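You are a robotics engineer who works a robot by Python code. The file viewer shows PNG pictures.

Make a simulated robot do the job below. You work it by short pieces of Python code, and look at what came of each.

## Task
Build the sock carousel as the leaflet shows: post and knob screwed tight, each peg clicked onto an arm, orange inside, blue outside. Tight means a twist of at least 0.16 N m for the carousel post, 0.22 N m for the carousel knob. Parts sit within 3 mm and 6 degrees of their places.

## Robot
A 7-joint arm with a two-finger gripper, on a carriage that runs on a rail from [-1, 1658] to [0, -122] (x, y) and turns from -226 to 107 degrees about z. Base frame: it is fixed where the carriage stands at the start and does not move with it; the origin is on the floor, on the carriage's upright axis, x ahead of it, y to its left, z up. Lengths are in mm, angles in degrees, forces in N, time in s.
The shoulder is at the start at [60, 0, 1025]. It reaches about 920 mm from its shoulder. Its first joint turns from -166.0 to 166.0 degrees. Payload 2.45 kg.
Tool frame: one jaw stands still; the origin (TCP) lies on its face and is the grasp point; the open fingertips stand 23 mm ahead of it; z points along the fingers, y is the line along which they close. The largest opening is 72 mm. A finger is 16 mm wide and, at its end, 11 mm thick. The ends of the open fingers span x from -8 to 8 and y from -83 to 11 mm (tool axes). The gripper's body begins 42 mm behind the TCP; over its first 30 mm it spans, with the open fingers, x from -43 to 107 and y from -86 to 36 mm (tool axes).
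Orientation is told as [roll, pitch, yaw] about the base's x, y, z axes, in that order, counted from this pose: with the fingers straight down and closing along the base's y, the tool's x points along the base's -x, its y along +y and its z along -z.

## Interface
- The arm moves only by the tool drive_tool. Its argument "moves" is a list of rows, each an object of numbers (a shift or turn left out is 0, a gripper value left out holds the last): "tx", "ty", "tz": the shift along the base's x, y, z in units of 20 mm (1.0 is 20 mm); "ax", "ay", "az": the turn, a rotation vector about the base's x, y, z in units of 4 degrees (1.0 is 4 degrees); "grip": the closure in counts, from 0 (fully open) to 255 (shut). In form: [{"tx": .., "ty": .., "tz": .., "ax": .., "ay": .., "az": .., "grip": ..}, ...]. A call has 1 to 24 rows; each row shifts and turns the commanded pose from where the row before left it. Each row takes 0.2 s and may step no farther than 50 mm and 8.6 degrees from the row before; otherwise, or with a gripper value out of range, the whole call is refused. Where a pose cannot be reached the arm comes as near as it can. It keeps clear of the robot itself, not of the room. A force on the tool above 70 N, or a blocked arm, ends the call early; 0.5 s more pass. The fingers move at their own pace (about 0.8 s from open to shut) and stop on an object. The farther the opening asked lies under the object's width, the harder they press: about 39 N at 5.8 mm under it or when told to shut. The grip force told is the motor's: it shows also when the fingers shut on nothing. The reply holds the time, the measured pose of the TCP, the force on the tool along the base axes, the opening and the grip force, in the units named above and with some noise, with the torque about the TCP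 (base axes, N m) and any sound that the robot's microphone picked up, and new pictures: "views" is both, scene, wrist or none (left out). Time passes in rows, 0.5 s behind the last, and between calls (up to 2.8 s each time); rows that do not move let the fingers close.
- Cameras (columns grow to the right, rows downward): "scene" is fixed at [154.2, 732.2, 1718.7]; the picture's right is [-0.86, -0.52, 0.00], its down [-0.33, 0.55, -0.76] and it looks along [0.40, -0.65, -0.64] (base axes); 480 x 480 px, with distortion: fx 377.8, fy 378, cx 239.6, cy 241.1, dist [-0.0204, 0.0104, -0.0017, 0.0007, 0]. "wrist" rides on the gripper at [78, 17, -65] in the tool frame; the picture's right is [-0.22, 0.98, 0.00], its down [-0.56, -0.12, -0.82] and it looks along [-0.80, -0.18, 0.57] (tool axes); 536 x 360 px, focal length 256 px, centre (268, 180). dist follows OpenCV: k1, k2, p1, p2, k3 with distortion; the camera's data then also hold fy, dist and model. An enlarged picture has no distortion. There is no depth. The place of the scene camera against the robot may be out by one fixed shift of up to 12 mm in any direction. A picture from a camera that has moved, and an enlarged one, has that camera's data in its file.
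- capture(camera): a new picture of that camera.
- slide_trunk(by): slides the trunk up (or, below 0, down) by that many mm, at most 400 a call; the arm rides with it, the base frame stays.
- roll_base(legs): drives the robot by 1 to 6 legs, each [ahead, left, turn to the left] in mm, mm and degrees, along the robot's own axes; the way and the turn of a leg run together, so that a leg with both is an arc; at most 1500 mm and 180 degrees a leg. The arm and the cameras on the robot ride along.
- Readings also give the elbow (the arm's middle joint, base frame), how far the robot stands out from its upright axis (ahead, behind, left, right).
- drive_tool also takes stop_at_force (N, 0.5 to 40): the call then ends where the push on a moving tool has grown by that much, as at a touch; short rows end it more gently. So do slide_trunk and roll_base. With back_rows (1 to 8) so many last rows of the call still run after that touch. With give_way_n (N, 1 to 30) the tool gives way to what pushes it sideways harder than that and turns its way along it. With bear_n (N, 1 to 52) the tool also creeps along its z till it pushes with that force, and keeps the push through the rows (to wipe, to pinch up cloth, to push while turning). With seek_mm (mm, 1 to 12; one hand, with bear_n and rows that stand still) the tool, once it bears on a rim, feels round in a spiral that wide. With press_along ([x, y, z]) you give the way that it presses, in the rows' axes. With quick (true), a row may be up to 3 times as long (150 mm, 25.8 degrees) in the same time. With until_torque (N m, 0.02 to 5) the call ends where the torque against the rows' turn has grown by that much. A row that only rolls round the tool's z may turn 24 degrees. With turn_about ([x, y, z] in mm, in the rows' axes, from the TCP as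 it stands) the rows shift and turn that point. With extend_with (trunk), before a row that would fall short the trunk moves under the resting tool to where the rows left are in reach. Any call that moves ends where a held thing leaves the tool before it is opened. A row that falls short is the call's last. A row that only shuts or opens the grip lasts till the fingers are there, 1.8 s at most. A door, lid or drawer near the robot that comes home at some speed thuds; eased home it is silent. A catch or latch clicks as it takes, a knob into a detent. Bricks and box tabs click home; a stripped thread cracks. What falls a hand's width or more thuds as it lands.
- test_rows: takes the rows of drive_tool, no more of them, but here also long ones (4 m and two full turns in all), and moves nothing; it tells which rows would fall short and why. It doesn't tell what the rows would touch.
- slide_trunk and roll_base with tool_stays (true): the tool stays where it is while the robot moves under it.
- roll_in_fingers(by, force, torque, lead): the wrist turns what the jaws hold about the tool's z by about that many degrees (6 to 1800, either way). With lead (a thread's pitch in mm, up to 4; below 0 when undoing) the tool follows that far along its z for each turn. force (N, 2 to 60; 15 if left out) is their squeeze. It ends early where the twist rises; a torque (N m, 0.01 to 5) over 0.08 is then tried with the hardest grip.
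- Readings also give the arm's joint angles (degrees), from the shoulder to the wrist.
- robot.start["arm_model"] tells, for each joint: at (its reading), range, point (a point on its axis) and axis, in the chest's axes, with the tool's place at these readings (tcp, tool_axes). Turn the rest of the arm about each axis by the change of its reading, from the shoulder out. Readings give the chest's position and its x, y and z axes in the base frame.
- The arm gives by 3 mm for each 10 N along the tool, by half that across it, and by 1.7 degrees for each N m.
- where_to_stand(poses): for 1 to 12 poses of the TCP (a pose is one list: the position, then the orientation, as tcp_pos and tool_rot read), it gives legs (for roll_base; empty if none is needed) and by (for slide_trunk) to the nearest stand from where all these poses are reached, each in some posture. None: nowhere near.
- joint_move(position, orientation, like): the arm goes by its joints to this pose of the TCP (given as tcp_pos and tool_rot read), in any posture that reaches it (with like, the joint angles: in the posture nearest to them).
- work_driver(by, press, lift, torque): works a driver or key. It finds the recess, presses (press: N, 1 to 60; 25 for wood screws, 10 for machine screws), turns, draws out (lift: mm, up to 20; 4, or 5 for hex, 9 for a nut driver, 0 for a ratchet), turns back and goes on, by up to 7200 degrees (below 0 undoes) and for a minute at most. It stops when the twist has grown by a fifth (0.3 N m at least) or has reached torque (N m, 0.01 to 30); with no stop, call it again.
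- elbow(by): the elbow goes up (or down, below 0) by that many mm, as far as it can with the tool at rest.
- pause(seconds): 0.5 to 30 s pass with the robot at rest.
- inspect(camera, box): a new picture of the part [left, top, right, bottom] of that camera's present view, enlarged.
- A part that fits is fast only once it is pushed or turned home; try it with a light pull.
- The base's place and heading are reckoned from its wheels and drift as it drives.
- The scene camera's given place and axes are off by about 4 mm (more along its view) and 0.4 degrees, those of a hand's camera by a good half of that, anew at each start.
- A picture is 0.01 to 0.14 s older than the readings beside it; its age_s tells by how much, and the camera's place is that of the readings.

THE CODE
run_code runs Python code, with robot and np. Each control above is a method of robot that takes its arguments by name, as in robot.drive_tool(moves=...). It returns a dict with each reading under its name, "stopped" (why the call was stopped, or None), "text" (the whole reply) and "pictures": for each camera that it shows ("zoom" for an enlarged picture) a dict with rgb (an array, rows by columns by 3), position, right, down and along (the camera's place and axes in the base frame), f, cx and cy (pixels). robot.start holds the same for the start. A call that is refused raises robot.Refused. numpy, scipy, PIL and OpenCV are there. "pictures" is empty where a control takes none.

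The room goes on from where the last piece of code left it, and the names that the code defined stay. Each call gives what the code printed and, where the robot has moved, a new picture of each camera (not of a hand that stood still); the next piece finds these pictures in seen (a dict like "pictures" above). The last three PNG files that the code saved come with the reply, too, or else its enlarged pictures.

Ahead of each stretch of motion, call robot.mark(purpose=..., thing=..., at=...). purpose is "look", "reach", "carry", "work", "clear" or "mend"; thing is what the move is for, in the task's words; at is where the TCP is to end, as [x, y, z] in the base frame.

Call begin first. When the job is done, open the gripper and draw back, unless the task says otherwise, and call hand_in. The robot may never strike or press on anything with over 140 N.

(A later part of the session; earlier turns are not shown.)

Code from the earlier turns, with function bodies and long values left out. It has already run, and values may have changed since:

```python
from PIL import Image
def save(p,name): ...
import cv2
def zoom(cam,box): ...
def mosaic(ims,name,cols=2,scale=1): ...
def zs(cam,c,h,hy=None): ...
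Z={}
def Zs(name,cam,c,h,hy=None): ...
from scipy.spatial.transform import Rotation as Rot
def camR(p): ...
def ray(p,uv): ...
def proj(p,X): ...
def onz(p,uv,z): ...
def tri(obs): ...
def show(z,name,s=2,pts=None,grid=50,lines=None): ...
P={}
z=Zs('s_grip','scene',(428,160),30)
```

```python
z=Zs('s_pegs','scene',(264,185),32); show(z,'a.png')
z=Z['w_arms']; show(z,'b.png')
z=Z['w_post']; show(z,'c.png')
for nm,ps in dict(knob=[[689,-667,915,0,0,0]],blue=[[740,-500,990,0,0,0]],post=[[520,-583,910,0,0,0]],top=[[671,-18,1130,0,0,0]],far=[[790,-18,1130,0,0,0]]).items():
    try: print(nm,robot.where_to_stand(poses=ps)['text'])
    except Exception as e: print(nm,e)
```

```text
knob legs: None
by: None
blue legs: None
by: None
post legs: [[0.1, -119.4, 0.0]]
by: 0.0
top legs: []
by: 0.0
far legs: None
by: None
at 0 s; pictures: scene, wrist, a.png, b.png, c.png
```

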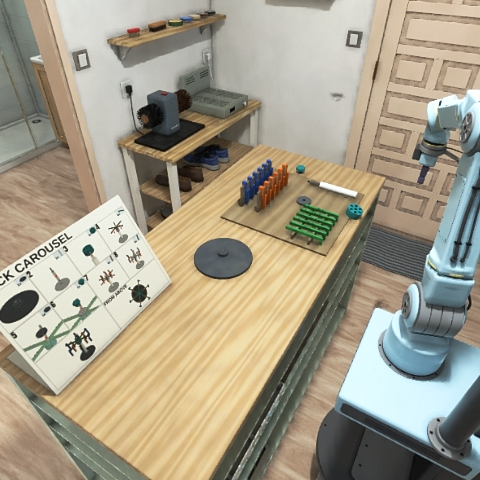

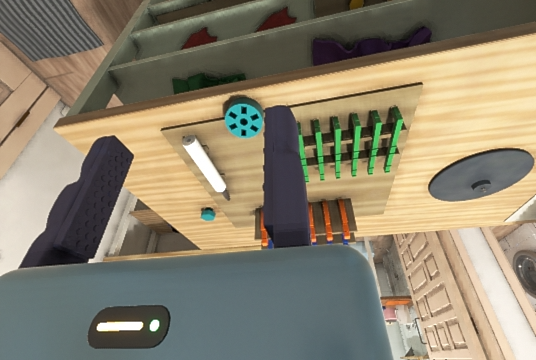

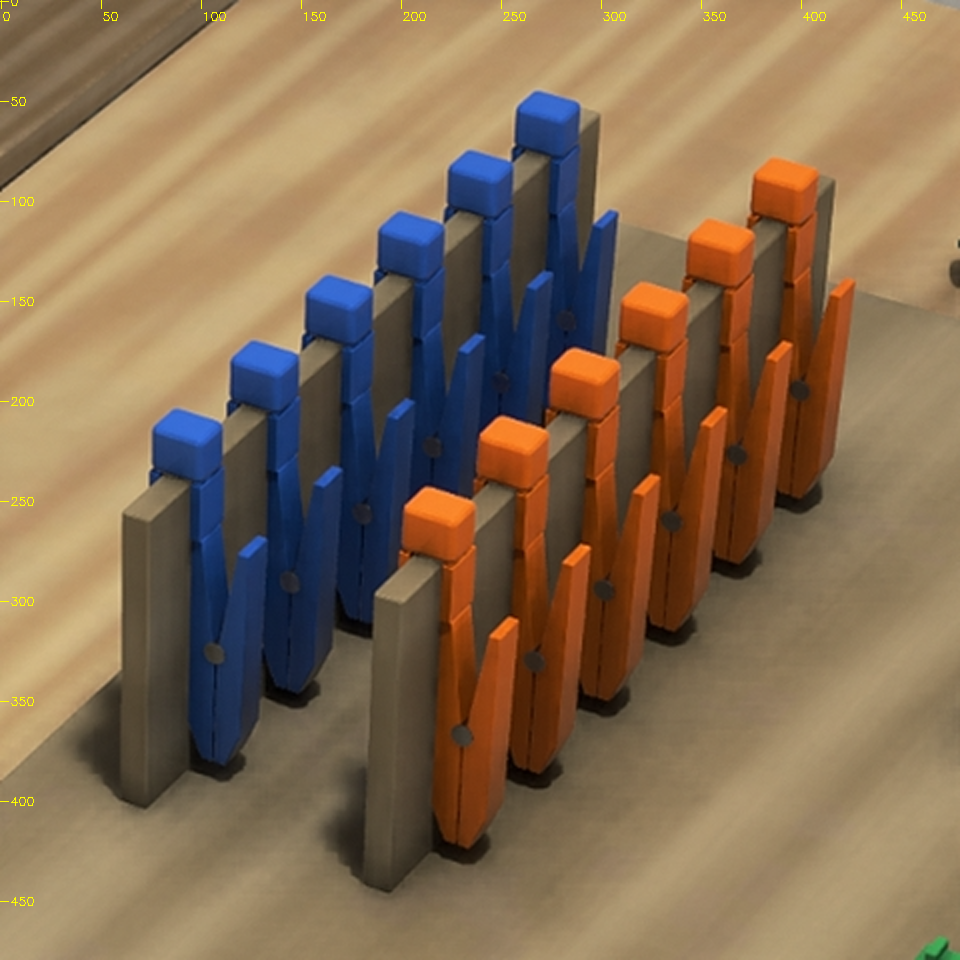

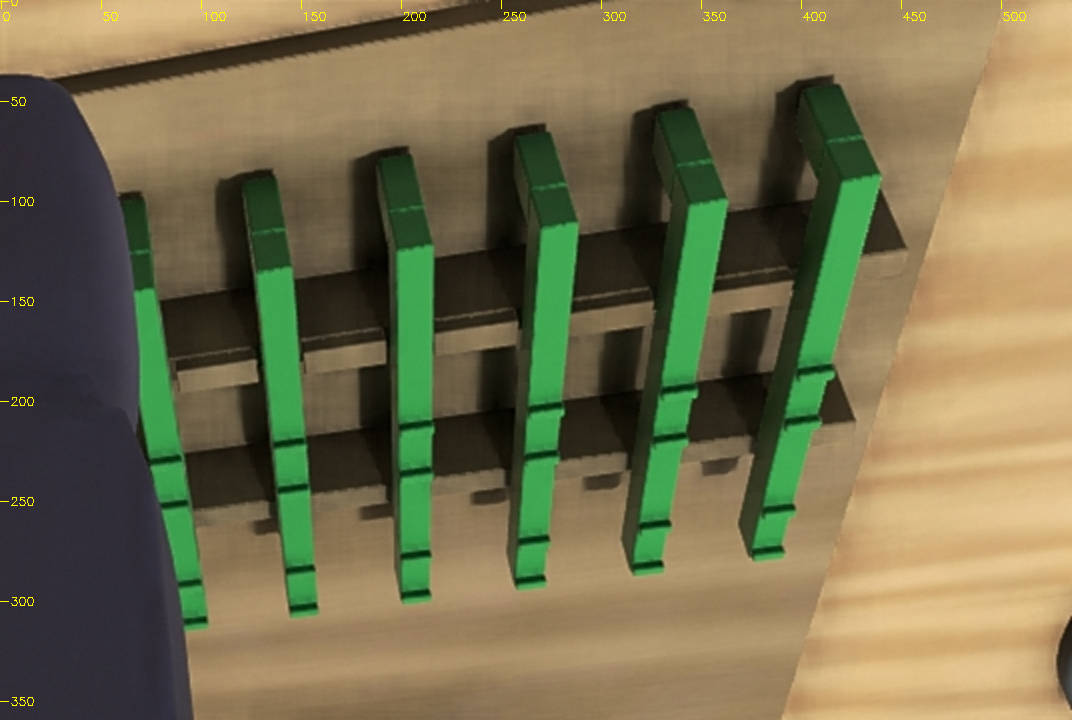

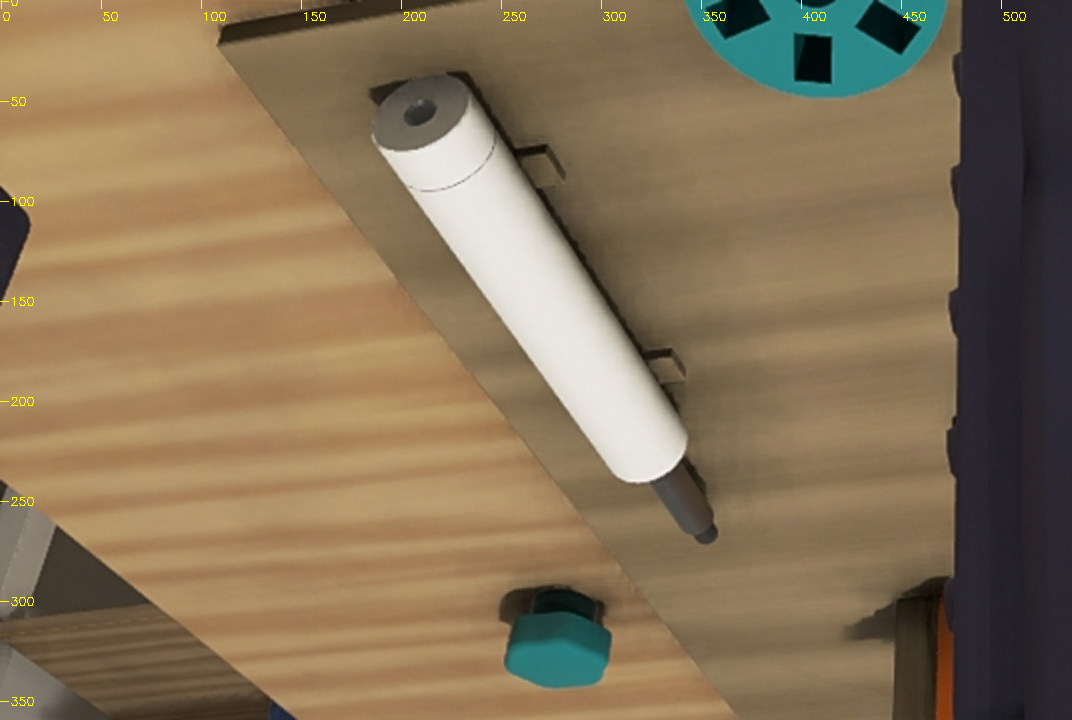

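```python
sa,wa=Z['s_arms'],Z['w_arms']
# arm top end (tenon end) mid-edge
sarm=[(322,360),(346.5,322),(371,286),(394,251),(417.5,218),(439,187)]
warm=[(430.5,88),(353.5,100),(279.5,111.5),(207,123),(137,134)]
for i in range(5): P['armend%d'%i]=[(sa,sarm[i]),(wa,warm[i])]
srid=[(52,263.5),(81,230),(108,197),(134.5,164.5),(160,133.5),(185.5,103)]
wrid=[(384,277.5),(324,284.5),(265.5,292),(208,299),(152,305.5)]
for i in range(5): P['armrid%d'%i]=[(sa,srid[i]),(wa,wrid[i])]
sp,wp=Z['s_pegs'],Z['w_pegs']
P['o0']=[(sp,(219,253)),(wp,(456,236))]
P['o1']=[(sp,(256,217.5)),(wp,(379,242))]
P['o5']=[(sp,(392,87)),(wp,(88,265))]
for k,v in P.items(): print(k,tri(v))
zt=tri(P['o0'])[0][2]
for uv in [(219,253),(256,217.5),(292,183.5),(326.5,150),(360,118.5),(392,87),(93,213),(132,179),(169,146),(205,114),(240,83.5),(273.5,53.5)]: print(onz(sp,uv,zt))
print('washer',onz(sa,(178,75.5),887))
```

```text
hub (array([ 378.73, -470.76,  905.79]), [2.29, 2.29])
stud (array([671.27, -18.15, 916.13]), [1.16, 1.16])
matcorner (array([ 390.01, -630.96,  878.06]), [2.69, 2.69])
posthole (array([ 409.55, -583.06,  892.87]), [2.06, 2.06])
posttip (array([ 619.67, -582.48,  892.78]), [1.9, 1.9])
knob (array([ 689.2 , -667.01,  896.35]), [2.32, 2.32])
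armend0 (array([ 415.65, -235.61,  916.98]), [2.47, 2.47])
armend1 (array([ 416.05, -266.39,  916.9 ]), [2.72, 2.72])
armend2 (array([ 416.08, -296.85,  916.93]), [2.8, 2.8])
armend3 (array([ 416.5 , -327.5 ,  916.71]), [2.88, 2.88])
armend4 (array([ 416.38, -357.9 ,  916.6 ]), [2.7, 2.7])
armrid0 (array([ 548.48, -234.85,  918.91]), [1.77, 1.77])
armrid1 (array([ 548.29, -265.5 ,  918.66]), [1.66, 1.66])
armrid2 (array([ 548.64, -296.05,  918.52]), [1.58, 1.58])
armrid3 (array([ 548.89, -326.82,  918.39]), [1.66, 1.66])
armrid4 (array([ 549.17, -357.44,  918.01]), [1.74, 1.74])
o0 (array([ 697.57, -316.39,  982.79]), [1.02, 1.02])
o1 (array([ 697.99, -355.18,  982.43]), [1.03, 1.03])
o5 (array([ 699.63, -511.06,  981.13]), [1.01, 1.01])
[ 698.58 -318.02  982.79]
[ 698.72 -356.35  982.79]
[ 698.62 -394.55  982.79]
[ 698.95 -433.29  982.79]
[ 698.79 -471.28  982.79]
[ 699.31 -510.17  982.79]
[ 769.87 -318.21  982.79]
[ 769.74 -356.61  982.79]
[ 769.99 -394.98  982.79]
[ 770.19 -433.53  982.79]
[ 770.07 -471.74  982.79]
[ 770.37 -510.33  982.79]
washer [ 579.7  -455.53  887.  ]
at 0 s; pictures: none, as the robot has not moved
```

```python
import time
AM=robot.start['arm_model']; Q0=np.array(AM['at']); QR=np.array(AM['range']); JP=np.array(AM['point']); JA=np.array(AM['axis']); JA/=np.linalg.norm(JA,axis=1)[:,None]
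R0=np.diag([-1.,1,-1])
def rv(v): return Rot.from_rotvec(np.radians(v)).as_matrix()
def Rz(a): return rv([0,0,a])
def Ry(a): return rv([0,a,0])
def Rx(a): return rv([a,0,0])
def rpy2R(r): return Rot.from_euler('xyz',r,degrees=True).as_matrix()@R0
def R2rpy(R): return Rot.from_matrix(R@R0.T).as_euler('xyz',degrees=True)
def logR(R): return np.degrees(Rot.from_matrix(R).as_rotvec())
def fk(q,chest=None):
    R=np.eye(3);t=np.zeros(3);pts=[];axs=[]
    if chest is not None: t=np.array(chest[0],float); R=Rz(chest[1])
    for i in range(7):
        pts.append(R@JP[i]+t); axs.append(R@JA[i])
        Ri=rv(JA[i]*(q[i]-Q0[i])); t=t+R@(JP[i]-Ri@JP[i]); R=R@Ri
    return R@np.array(AM['tcp'])+t,R@R0,np.array(pts),np.array(axs)
def ik(p,R,q,chest,it=60,lim=True):
    q=np.array(q,float)
    for k in range(it):
        pp,RR,pts,axs=fk(q,chest)
        e=np.r_[(p-pp)/300,np.radians(logR(R@RR.T))]
        if np.linalg.norm(e)<1e-4: break
        J=np.r_[np.cross(axs,pp-pts).T/300,axs.T]
        dq=J.T@np.linalg.solve(J@J.T+1e-3*np.eye(6),e)
        dq=np.degrees(dq); dq*=min(1,10/np.abs(dq).max()); q+=dq
        if lim: q=np.clip(q,QR[:,0],QR[:,1])
    pp,RR,pts,axs=fk(q,chest)
    return q,np.linalg.norm(p-pp),np.linalg.norm(logR(R@RR.T))
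def lean(h,t):
    # camera on top: fingers lean by t from straight down towards heading h
    return Rz(h)@Ry(-t)@Rz(180)@R0
print(lean(0,35),R2rpy(lean(0,35)))
q=Q0.copy();q[3]=2;_,_,pts,_=fk(q);print('max',np.linalg.norm(pts[5]-pts[1]))
for a in (10,20,30,40): q[3]=a;_,_,pts,_=fk(q);print(a,np.linalg.norm(pts[5]-pts[1]))
CH=([0,-122,1026],-25)
rng=np.random.default_rng(0)
def allik(p,R,chest,n=12):
    out=[]
    for s in (1,-1):
        for q7 in (-120,0,120):
            q,e,a=ik(np.array(p,float),R,[0,50,0,60,-20*s if s>0 else 30,80*s,q7],chest,100)
            if e<1 and a<.5 and not any(np.abs(q-o).max()<25 for o in out): out.append(q)
    return out
for nm,p,R in [('postpick',[470,-570,905],lean(0,-10)),('post+60',[671,-18,980],lean(60,80)),('post0',[671,-18,980],lean(0,80)),('post-60',[671,-18,980],lean(-60,80)),('top',[671,-18,1110],lean(0,0)),('blue',[760,-510,995],lean(0,35)),('knob',[680,-660,905],lean(-39,40)),('arm',[450,-300,930],lean(90,0)),('arm0',[450,-300,930],lean(0,0)),('arm180',[450,-300,930],lean(180,0))]:
    print(nm); [print('   ',q) for q in allik(p,R,CH)]
for i in range(4):
    r=robot.capture(camera='wrist'); print(r.get('tcp_pos'),r.get('tool_rot'),r['pictures']['wrist']['position'],r['pictures']['wrist']['along']*100)
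```

```text
[[ 0.82 -0.    0.57]
 [-0.   -1.    0.  ]
 [ 0.57 -0.   -0.82]] [  0.  35. 180.]
max 731.2114404595751
10 733.9106179507448
20 732.318532085514
30 725.222368986436
40 712.6781998265413
postpick
    [ -1.05  55.6  -36.15  77.84   4.29  73.25  97.93]
    [ 14.43  50.67  -7.01  77.83 -20.85  69.22 117.75]
    [  -2.66   56.64  -39.54   77.85 -131.39  -74.37  -43.  ]
    [ 39.39  56.61  39.46  77.85 161.69 -81.21   6.71]
post+60
    [   4.66   56.11   41.02  100.78  -73.2   -47.02 -144.63]
    [ -2.23  52.14  29.76 100.78  83.75  56.89   9.34]
    [ 20.41  82.19  79.39 100.77  20.54   7.08  70.62]
    [ -36.56   50.04  -21.04  100.79  -35.19  -95.84 -115.84]
    [ -63.11   75.51  -71.76  100.79   27.19 -146.93  -57.42]
post0
    [-88.2   74.69 -73.82 116.07  12.9  -56.73 -94.04]
    [-16.55  47.96  33.73 116.06  42.39 -79.29 172.  ]
    [ -40.39   42.52    1.4   116.06   38.37  -70.32 -168.42]
    [ -79.51   58.19  -54.37  116.06   23.17  -58.04 -123.16]
post-60
    [-77.    62.97 -42.53  83.24 -73.05  65.95 -70.17]
    [ -61.95   55.87  -14.6    83.24 -101.13   86.5   -69.07]
    [ -28.82   63.69   44.33   83.24  122.35 -140.53 -172.  ]
    [ -46.58   55.51   11.42   83.24  123.1  -107.07  172.  ]
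top
    [-51.51  46.   -34.48  55.02  -7.81 102.53 146.81]
    [-38.41  42.84  -3.5   55.02 -27.86  98.8  160.24]
    [ -11.01   59.04   76.87   55.02  164.   -120.92   81.1 ]
blue
    [  0.86  63.31 -17.02  40.25  25.34  60.54 115.15]
    [  8.73  62.79   8.52  40.25  -1.11  55.67 126.77]
    [  -3.03   64.85  -30.61   40.28 -106.89  -64.82  -34.88]
    [-11.61  76.06 -77.6   40.27 -54.9  -85.63 -31.64]
knob
    [  20.21   66.57   15.26   51.13  -33.62   28.4  -172.  ]
    [  1.64  69.58 -34.97  51.14  47.39  35.5  139.85]
    [ 11.32  66.05  -7.98  51.13   8.21  27.22 163.44]
    [  26.85   69.4    34.07   51.13  -63.31   34.79 -159.71]
    [ -7.74  83.37 -77.86  51.15 -63.88 -59.27 -21.49]
    [ 28.45  70.51  39.09  51.14 128.78 -37.06  41.12]
arm
    [-36.93  34.62 -43.43 120.86  26.42  45.44  20.71]
    [-12.26  27.99 -10.54 120.86  -0.19  37.01  50.5 ]
    [ 10.49  28.73  18.32 120.86 -26.02  37.95  74.73]
    [ -54.02   55.33  -75.45  120.87  -95.37  -73.   -150.48]
    [ 22.28  31.64  33.86 120.87 160.8  -41.63 -71.73]
    [ 31.92  36.3   47.65 120.86 -54.38  47.62  96.29]
arm0
    [  33.78   37.58   50.48  120.84  -57.23   49.27 -172.  ]
    [-30.79  31.9  -34.81 120.84  19.91  41.98 118.68]
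    [ -6.34  27.67  -3.08 120.84  -6.65  36.62 146.87]
    [ -29.37   31.4   -32.87  120.86 -140.24  -41.33  -38.17]
    [ 28.34  34.22  42.31 120.85 154.38 -44.93  26.06]
arm180
    [-18.33  28.71 -18.3  120.9    6.47  37.9  -46.35]
    [  5.04  28.02  11.33 120.9  -19.57  37.03 -20.96]
    [ 25.88  33.03  38.84 120.9  -45.57  43.39   0.35]
    [  25.15   32.72   37.8   120.91  157.72  -42.98 -158.11]
    [ -45.45   40.84  -56.77  120.91 -116.22  -53.49  126.16]
None None [ 114.  -372.6 1211.5] [ 79.91 -17.71 -57.46]
None None [ 114.  -372.6 1211.5] [ 79.91 -17.71 -57.46]
None None [ 114.  -372.6 1211.5] [ 79.91 -17.71 -57.46]
None None [ 114.  -372.6 1211.5] [ 79.91 -17.71 -57.46]
at 0 s; pictures: none, as the robot has not moved
```

```python
def pose(p,R): return [float(x) for x in list(p)+list(R2rpy(R))]
def gp(c,R,ahead,w): # TCP for a centre c, 'ahead' mm in front of the TCP, width w
    return np.array(c,float)-R[:,2]*ahead+R[:,1]*w/2
for t in (28,32,35):
    R=lean(0,t); print('blue',t,robot.where_to_stand(poses=[pose(gp([770,-510,977],R,16,13),R)])['text'].replace('\n',' '))
for t in (32,36,40,45):
    R=lean(-40,t); print('knob',t,robot.where_to_stand(poses=[pose(gp([689,-667,893],R,14,35),R)])['text'].replace('\n',' '))
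R=lean(0,35);R2=lean(-40,40)
print(robot.where_to_stand(poses=[pose(gp([770,-510,977],R,16,13),R),pose(gp([770,-510,1010],R,16,13),R),pose(gp([689,-667,893],R2,14,35),R2),pose([700,-18,1160],lean(0,0))])['text'])
```

```text
blue 28 legs: None by: None
blue 32 legs: None by: None
blue 35 legs: None by: None
knob 32 legs: None by: None
knob 36 legs: None by: None
knob 40 legs: [[0.1, -119.4, 0.0], [0.0, 0.0, -30.0]] by: 0.0
knob 45 legs: [[0.1, -119.4, 0.0]] by: 0.0
legs: None
by: None
at 0 s; pictures: scene, wrist
```

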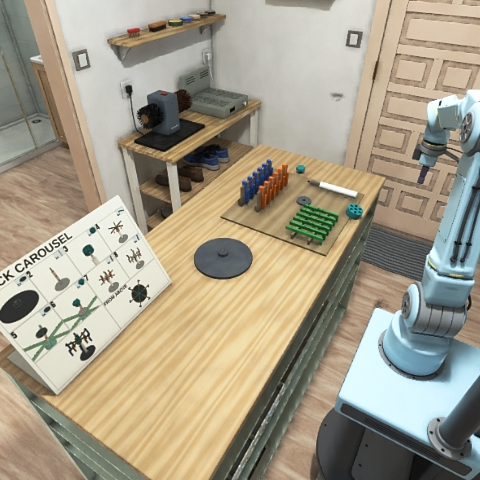

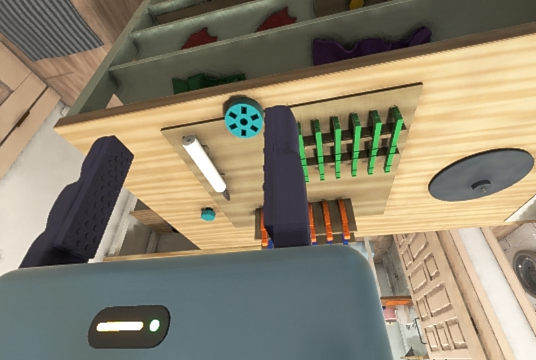

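```python
p0=np.array(robot.start['tcp_pos'])
def row(d=(0,0,0),r=(0,0,0),g=None):
    o=dict(tx=float(d[0])/20,ty=float(d[1])/20,tz=float(d[2])/20,ax=float(r[0])/4,ay=float(r[1])/4,az=float(r[2])/4)
    if g is not None: o['grip']=float(g)
    return o
rows=[row(np.array([740,-200,950])-p0),row([0,200,0])]+[row([5,0,0])]*12
r=robot.test_rows(moves=rows); print(r['text']); print(r.keys())
```

```text
would fall short: row 12, 13, 14 (row 12: the arm is stretched; short by 4.0 mm and 0.0 degrees; no clear posture reaches the last pose from here; it does with the tool turned by [0.0, -30.0, 0.0] degrees about the base axes; with extend_with the robot looks for a place from which the rows are in reach)
dict_keys(['stopped', 'text', 'would fall short', 'pictures'])
at 0 s; pictures: scene, wrist
```

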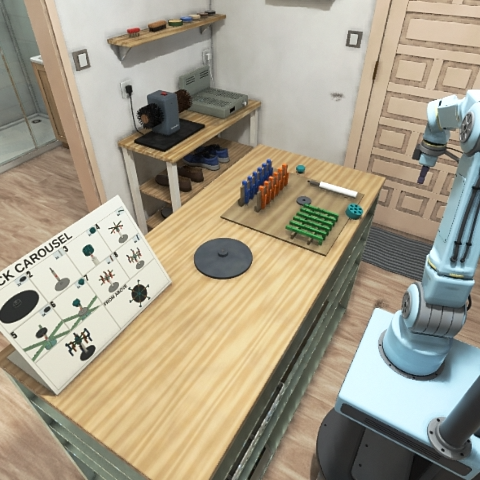

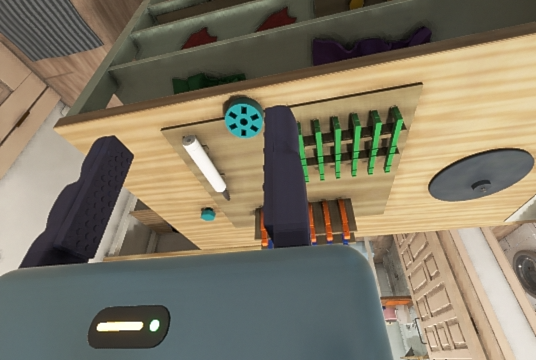

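```python
LOG=[]; S=dict(robot.start)
W0=robot.start['pictures']['wrist']
RTC=R0.T@camR(W0); TTC=np.array([78.2,16.7,-64.5])
def note(r,quiet=False):
    global S
    S=r; w=robot.capture(camera='wrist')['pictures']['wrist']; S['w']=w
    R=rpy2R(r['tool_rot']); p=np.array(r['tcp_pos'])
    LOG.append(dict(p=p,R=R,cp=np.array(w['position']),cR=camR(w),q=r.get('joint angles'),t=r['clock']))
    if not quiet:
        ex=[l for l in r['text'].split('\n') if l.split(':')[0] not in ('clock','tcp_pos','tool_rot','force','torque','grip_width','grip_force','joint angles','elbow','trunk travel left (down, up)','robot x, y, heading','stands out','chest position','chest axes')]
        print('t',r['clock'],'p',r['tcp_pos'],'rot',r['tool_rot'],'F',r['force'],'T',r['torque'],'w',r['grip_width'],r['grip_force'],'q',np.round(r['joint angles']).astype(int).tolist(),' | '.join(ex))
    return r
robot.mark(purpose='reach',thing='carousel post',at=[192,-389,1147])
r=note(robot.roll_base(legs=[[0,-122,0],[0,0,-28]],tool_stays=True)); print(r['text'])
L=LOG[-1]; print(L['R'].T@(L['cp']-L['p']), logR(L['cR']@RTC.T@L['R'].T))
```

```text
t 7.0 p [191.9, -389.4, 1147.0] rot [-0.2, 0.1, -0.1] F [0.4, -0.7, 0.3] T [-0.01, 0.0, 0.02] w 71.8 0.1 q [50, -10, 16, 125, -19, 76, -86] 
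clock: 7.0
tcp_pos: [191.9, -389.4, 1147.0]
tool_rot: [-0.2, 0.1, -0.1]
force: [0.4, -0.7, 0.3]
torque: [-0.01, 0.0, 0.02]
grip_width: 71.8
grip_force: 0.1
joint angles: [50.3, -10.2, 15.5, 125.0, -18.6, 76.4, -85.6]
elbow: [57.5, -109.8, 1430.3]
trunk travel left (down, up): [-508.0, 82.0]
robot x, y, heading: [0.6, -122.3, -28.4]
stands out: [360.0, 1040.0, 1812.0, 245.0]
chest position: [-0.5, -119.2, 1025.3]
chest axes: [[0.8832, -0.4689, -0.0001], [0.4689, 0.8832, 0.0], [0.0001, -0.0001, 1.0]]
[ 78.74  17.34 -63.32] [ 0.06 -0.13  0.01]
at 7 s; pictures: scene, wrist
```

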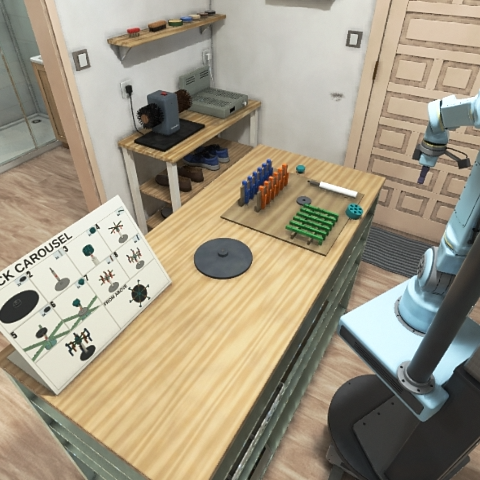

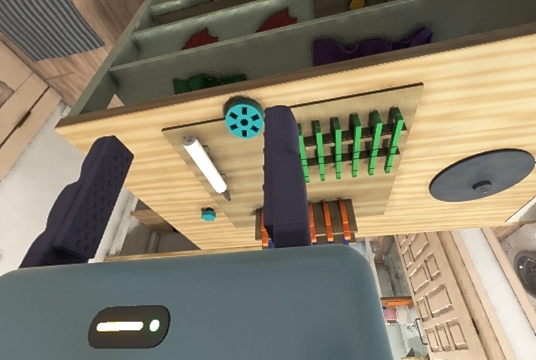

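```python
def chest(): 
    a=np.array(S['chest axes']); return (np.array(S['chest position']),np.degrees(np.arctan2(a[0][1],a[0][0])))
print(chest(), fk(S['joint angles'],chest())[0])
def interp(p0,Ra,p1,Rb,n,r=None):
    r=logR(Rb@Ra.T) if r is None else np.array(r,float)
    return [(p0+(p1-p0)*k/n,rv(r*k/n)@Ra) for k in range(1,n+1)]
def simpath(ps,q=None,ch=None,every=None):
    q=np.array(S['joint angles'] if q is None else q,float); ch=ch or chest(); mx=0
    for i,(p,R) in enumerate(ps):
        q2,e,a=ik(p,R,q,ch); mx=max(mx,np.abs(q2-q).max()); q=q2
        if (every and i%every==0) or e>1 or a>.5 or i==len(ps)-1: print('  ',i,np.round(q),round(e,1),round(a,1),'maxstep',round(mx)); mx=0
    return q
pc=np.array(S['tcp_pos']);Rc=rpy2R(S['tool_rot'])
for nm,Rp,hg,h0,h1 in [('A25',Ry(25)@R0,70,80,-70),('A10',Ry(10)@R0,92,80,-70),('B',lean(0,-10),70,95,-20)]:
    print(nm)
    pp=gp([409+hg,-583,893],Rp,13,26)
    q=simpath(interp(pc,Rc,pp,Rp,20,r=None if nm!='B' else None))
    Rf=Rz(h0)@Ry(-90)@Rp; pf=gp([671,-18,916+hg+20],Rf,13,26)
    path=interp(pp,Rp,pp+[0,0,150],Rp,3)
    for k in range(1,21):
        s=k/20; path.append((pp+[0,0,150]+(pf+[0,0,60]-pp-[0,0,150])*s,Rz(h0*s)@Ry(-90*s)@Rp))
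    q=simpath(path,q,every=5)
    path=[]
    for h in np.linspace(h0,h1,21):
        R=Rz(h)@Ry(-90)@Rp; path.append((gp([671,-18,908+hg],R,13,26),R))
    q=simpath(path,q,every=3)
```

```text
(array([  -0.5, -119.2, 1025.3]), np.float64(-27.964294059933646)) [ 191.37 -388.99 1146.66]
A25
   19 [ 18.  59.  14.  63. -57.  97. -57.] 0.0 0.0 maxstep 6
   0 [ 18.  55.  13.  61. -58. 104. -62.] 0.0 0.0 maxstep 6
   5 [ 18.  40.  22.  74. -50.  94. -62.] 0.0 0.0 maxstep 10
   10 [ 23.  32.  39.  92. -31.  65. -61.] 0.0 0.0 maxstep 7
   15 [ 27.  38.  57.  98. -16.  48. -71.] 0.0 0.0 maxstep 4
   20 [ 20.  56.  72.  92. -12.  45. -84.] 0.0 0.0 maxstep 4
   22 [ 13.  65.  76.  86. -12.  48. -90.] 0.0 0.0 maxstep 4
   0 [ 13.  73.  73.  89. -13.  42. -93.] 0.0 0.0 maxstep 8
   3 [ 15.  66.  70. 104.  -0.   6. -74.] 0.0 0.0 maxstep 12
   6 [ 10.  59.  65. 113.  19. -28. -58.] 0.0 0.0 maxstep 12
   9 [ -0.  54.  59. 116.  43. -57. -44.] 0.0 0.0 maxstep 10
   12 [-13.  52.  54. 111.  69. -79. -31.] 0.0 0.0 maxstep 9
   15 [-24.  53.  47. 100.  94. -96. -21.] 0.0 0.0 maxstep 9
   18 [ -34.   56.   38.   83.  118. -110.  -14.] 0.0 0.0 maxstep 8
   20 [ -40.   60.   31.   69.  135. -121.   -9.] 0.0 0.0 maxstep 8
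A10
   19 [ 22.  55.  17.  70. -44.  78. -50.] 0.0 0.0 maxstep 5
   0 [ 22.  51.  17.  68. -45.  85. -54.] 0.0 0.0 maxstep 7
   5 [ 24.  37.  26.  79. -36.  77. -59.] 0.0 0.0 maxstep 9
   10 [ 32.  33.  45.  96. -16.  51. -67.] 0.0 0.0 maxstep 6
   15 [ 35.  44.  66. 101.  -4.  39. -80.] 0.0 0.0 maxstep 4
   20 [ 24.  65.  79.  94.  -2.  40. -92.] 0.0 0.0 maxstep 4
   22 [ 16.  73.  83.  87.  -3.  45. -98.] 0.0 0.0 maxstep 4
   0 [  16.   81.   80.   89.   -5.   41. -103.] 0.0 0.0 maxstep 8
   3 [ 20.  81.  82. 106.   7.   1. -91.] 0.0 0.0 maxstep 14
   6 [ 17.  82.  84. 116.  20. -40. -78.] 0.0 0.0 maxstep 14
   9 [  9.  83.  86. 119.  35. -81. -63.] 0.0 0.0 maxstep 14
   12 [  -1.   88.   89.  114.   53. -120.  -46.] 0.0 0.0 maxstep 13
   15 [ -14.  103.  105.  102.   67. -164.  -30.] 1.7 0.6 maxstep 16
   18 [ -34.  118.  137.   84.   24. -164.  -52.] 0.0 0.0 maxstep 22
   20 [ -43.  117.  147.   69.    9. -164.  -48.] 23.4 4.5 maxstep 9
B
   19 [ 15.  54.  -3.  69. -26.  75. 117.] 0.0 0.0 maxstep 14
   0 [ 14.  51.  -4.  67. -28.  82. 113.] 0.0 0.0 maxstep 7
   5 [ 14.  36.   4.  78. -21.  76. 106.] 0.0 0.0 maxstep 9
   10 [19. 30. 23. 93.  1. 57. 89.] 0.0 0.0 maxstep 6
   15 [22. 39. 43. 94. 15. 56. 68.] 0.0 0.0 maxstep 5
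   20 [10. 58. 55. 78. 12. 71. 56.] 0.0 0.0 maxstep 5
   22 [ 2. 66. 58. 66.  8. 82. 53.] 0.0 0.0 maxstep 7
   0 [ 2. 74. 56. 67.  7. 78. 47.] 0.0 0.0 maxstep 7
   3 [ 9. 71. 60. 85. 26. 49. 49.] 0.0 0.0 maxstep 10
   6 [17. 76. 72. 99. 47. 16. 44.] 0.0 0.0 maxstep 12
   9 [ 20.  99.  96. 110.  48. -30.  50.] 0.0 0.0 maxstep 17
   12 [ 15. 109. 105. 117.  37. -61.  70.] 0.0 0.0 maxstep 11
   15 [  8. 113. 108. 119.  33. -90.  86.] 0.0 0.0 maxstep 10
   18 [  -2.  117.  113.  117.   31. -116.   97.] 0.0 0.0 maxstep 9
   20 [  -8.  118.  116.  113.   32. -133.  108.] 0.0 0.0 maxstep 8
at 7 s; pictures: none, as the robot has not moved
```

```python
print(seen['wrist']['position'],S['w']['position'],seen['wrist']['along']*100,S['w']['along']*100)
V={}  # views for calibration
def Wz(name,c,h):
    c=(min(max(c[0],h),536-h),min(max(c[1],h*360/536),360-h*360/536))
    z=zoom('wrist',[c[0]-h,c[1]-round(h*360/536),c[0]+h,c[1]+round(h*360/536)]); z['cam']='w'; Z[name]=z; return z
def Sz(name,c,h):
    z=zs('scene',(round(c[0]),round(c[1])),h); z['cam']='s'; Z[name]=z; return z
for nm,c,h in [('1hub',(243,117),45),('1post',(205,175),75),('1arms',(355,145),75),('1base',(482,175),54),('1pegs',(305,225),60),('1matc',(410,95),45),('1fing',(282,140),60)]: Wz(nm,c,h)
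def side(zs_,name,s=1.5,cols=2,ptss=None,liness=None):
    mosaic([show(z,None,s,pts=None if ptss is None else ptss[i],lines=None if liness is None else liness[i]) for i,z in enumerate(zs_)],name,cols)
def toolpts(X,z): # tool-frame points to base, by the picture's own pose
    R=camR(z)@RTC.T; p=np.array(z['position'])-R@TTC; return np.atleast_2d(X)@R.T+p
z=Z['1fing']
box=[[-8,0,23],[8,0,23],[8,11,23],[-8,11,23],[-8,0,23],[-8,0,0],[8,0,0],[8,0,23]]
show(z,'a.png',lines=[proj(z,toolpts(box,z))])
z=Wz('1fing2',(100,180),75)
box=[[-8,-72,23],[8,-72,23],[8,-83,23],[-8,-83,23],[-8,-72,23],[-8,-72,0],[8,-72,0],[8,-72,23]]
show(z,'b.png',lines=[proj(z,toolpts(box,z))])
```

```text
[ 113.3 -371.7 1210.4] [ 113.3 -371.7 1210.4] [ 79.91 -17.98 -57.36] [ 79.91 -17.98 -57.36]
at 7 s; pictures: a.png, b.png
```

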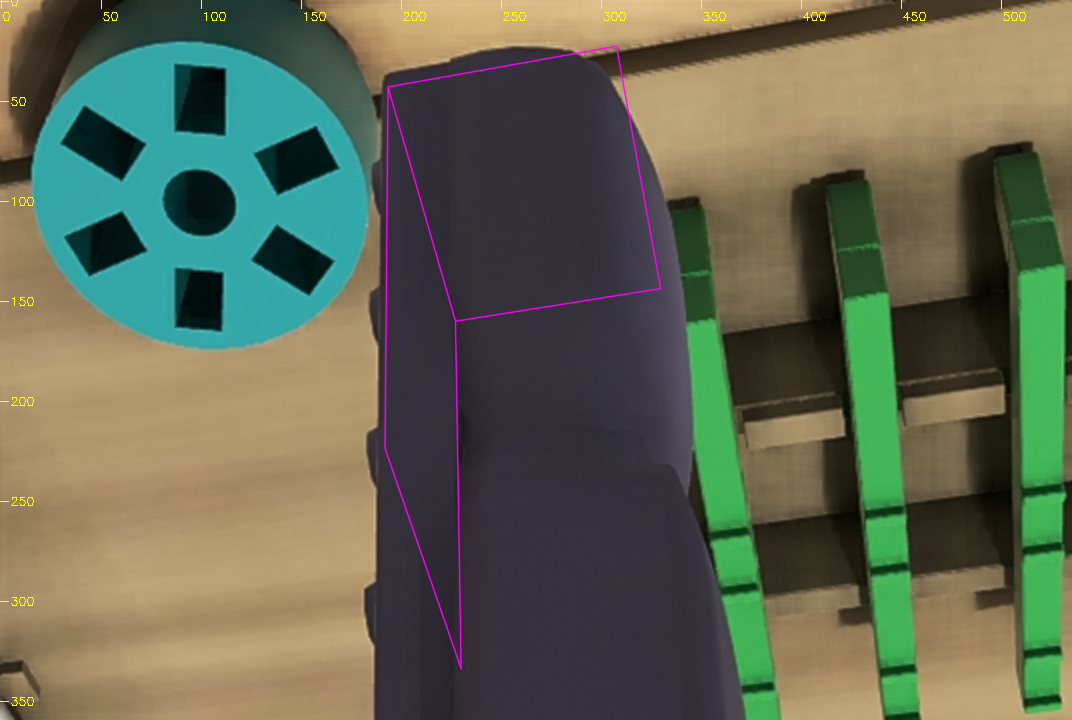

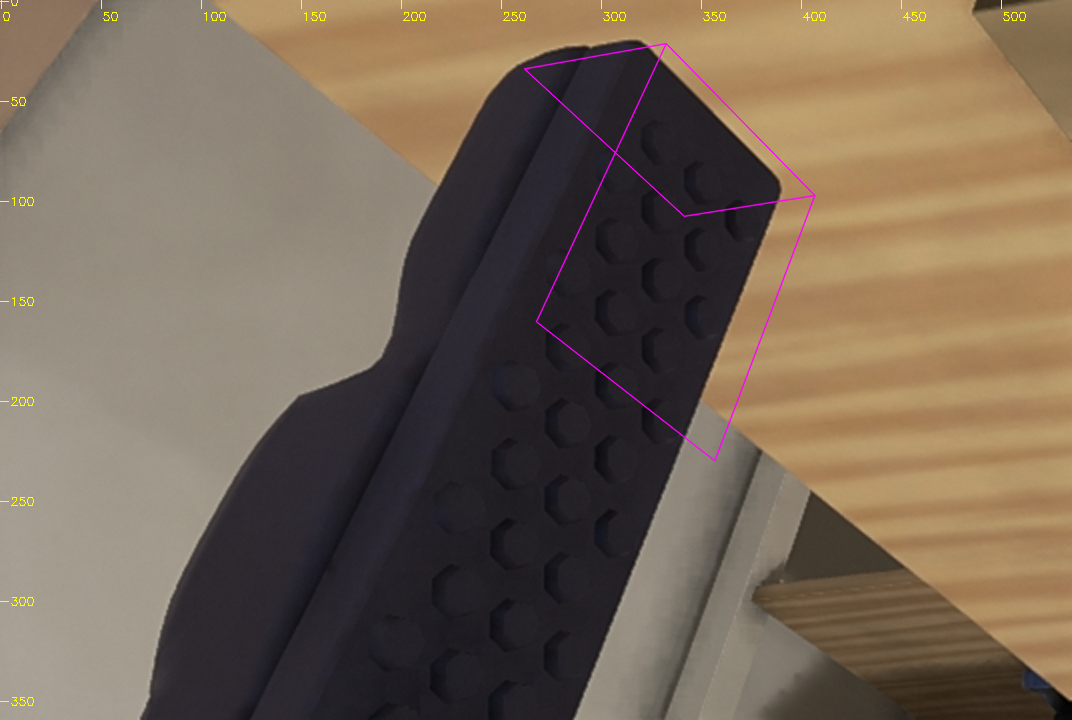

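```python
from scipy.interpolate import CubicSpline, PchipInterpolator
def cur():
    w=S['w']; R=camR(w)@RTC.T; return np.array(w['position'])-R@TTC,R
def G(mm): return float(np.clip(255*(1-mm/72),0,255))
def mkrows(way,start=None,g=None,v=45,w=8,nmin=2,gat=0,round_=25,ease=True):
    # way: list of (p,R); corners rounded; returns rows and poses
    p,R=start or cur(); Ps=[np.array(p,float)];Rs=[R]
    for a,b in way: Ps.append(np.array(a,float)); Rs.append(Rs[-1] if b is None else b)
    dp=[];dr=[]
    for i in range(len(Ps)-1):
        r=logR(Rs[i+1]@Rs[i].T); n=max(2,int(20*max(np.linalg.norm(Ps[i+1]-Ps[i])/45,np.linalg.norm(r)/8)))
        for k in range(n): dp.append(Ps[i]+(Ps[i+1]-Ps[i])*k/n); dr.append(rv(r*k/n)@Rs[i])
    dp.append(Ps[-1]);dr.append(Rs[-1]); dp=np.array(dp); qs=Rot.from_matrix(np.array(dr)).as_quat()
    for i in range(1,len(qs)):
        if qs[i]@qs[i-1]<0: qs[i]*=-1
    if len(way)>1 and round_:
        hw=max(1,int(round_/45*20)); A=np.c_[dp,qs]; B=A.copy()
        for i in range(len(A)):
            h=min(hw,i,len(A)-1-i); B[i]=A[i-h:i+h+1].mean(0)
        dp=B[:,:3]; qs=B[:,3:]/np.linalg.norm(B[:,3:],axis=1)[:,None]
    rot=Rot.from_quat(qs)
    ds=np.maximum(np.linalg.norm(np.diff(dp,axis=0),axis=1)/v,np.degrees((rot[1:]*rot[:-1].inv()).magnitude())/w)+1e-9
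    s=np.r_[0,np.cumsum(ds)]
    n=nmin
    while True:
        wt=np.ones(n)
        if ease and n>=4: wt[0]=.55; wt[-1]=.4; wt[-2]=.8
        if wt.sum()>=s[-1]: break
        n+=1
    u=np.r_[0,np.cumsum(wt)]/wt.sum()*s[-1]
    pp=np.array([np.interp(u,s,dp[:,j]) for j in range(3)]).T; rr=Rot.from_quat(np.array([np.interp(u,s,qs[:,j]) for j in range(4)]).T).as_matrix()
    rows=[row(pp[k+1]-pp[k],logR(rr[k+1]@rr[k].T),g if (g is not None and k>=gat) else None) for k in range(n)]
    return rows,list(zip(pp[1:],rr[1:]))
def drive(rows,quiet=False,**kw):
    r=None
    for i in range(0,len(rows),24):
        r=note(robot.drive_tool(moves=rows[i:i+24],**kw),quiet)
        if r['stopped']: break
    return r
def go(way,g=None,v=45,w=8,nmin=2,gat=0,round_=25,test=True,**kw):
    rows,ps=mkrows(way,g=g,v=v,w=w,nmin=nmin,gat=gat,round_=round_)
    if test and len(rows)<=24:
        t=robot.test_rows(moves=rows)['text']
        if 'would fall short: row' in t: raise Exception(t)
    r=drive(rows,**kw)
    p,R=cur(); print('   rows',len(rows),'err',p-ps[-1][0],logR(R@ps[-1][1].T))
    return r
Rp=Ry(25)@R0
pg=gp([484,-583,893],Rp,15.5,26+8)
pre=pg-Rp[:,2]*70
robot.mark(purpose='reach',thing='carousel post',at=pre.tolist())
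r=go([(pre+[-60,30,70],Ry(18)@R0),(pre,Rp)],g=G(42))
```

```text
t 9.7 p [519.9, -565.2, 972.2] rot [0.0, 25.1, 0.0] F [-0.6, 0.8, -0.1] T [-0.01, -0.04, 0.0] w 42.1 0.0 q [14, 59, 12, 50, -62, 114, -69] joints allow a turn about the tool's z of: [320.0, -100.0]
   rows 11 err [-0.27  0.08  2.69] [-0.24 -0.02  0.09]
at 10 s; pictures: scene, wrist
```

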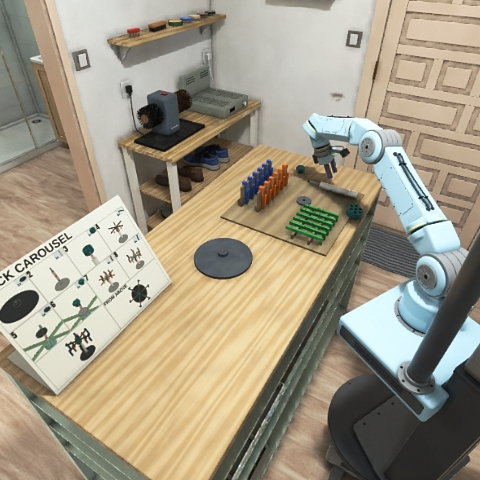

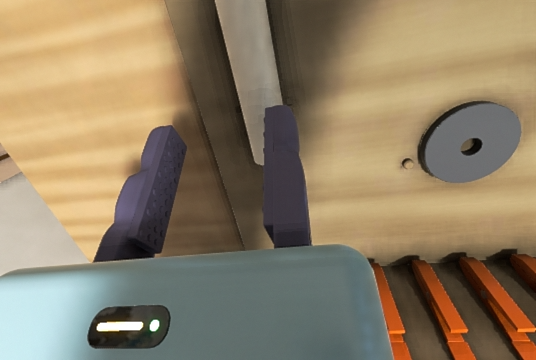

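```python
def refresh():
    S['w']=robot.capture(camera='wrist')['pictures']['wrist']; return cur()
print(cur()[0],refresh()[0],R2rpy(cur()[1]))
L=LOG[-1]; print(L['R'].T@(L['cp']-L['p']), logR(L['cR']@RTC.T@L['R'].T))
Wz('2wash',(460,143),70); Wz('2post',(250,90),135); Wz('2pegs',(455,306),81); Sz('2grip',(330,172),22); Sz('swash',(303,200),12)
side([Z['2wash'],Z['2post'],Z['2pegs'],Z['1pegs']],'a.png',1.4)
z=Z['2grip']; p,R=cur()
bx=lambda y0,y1:np.array([[-8,y0,23],[8,y0,23],[8,y1,23],[-8,y1,23],[-8,y0,23],[-8,y0,0],[8,y0,0],[8,y0,23]])
side([z,Z['swash']],'b.png',1.5,liness=[[proj(z,bx(0,11)@R.T+p),proj(z,bx(-42,-53)@R.T+p)],None])
```

```text
[ 519.87 -565.92  973.18] [ 519.87 -565.92  973.18] [-0.26 24.98 -0.03]
[ 78.77  16.3  -65.14] [-0.24 -0.12  0.09]
at 10 s; pictures: a.png, b.png
```

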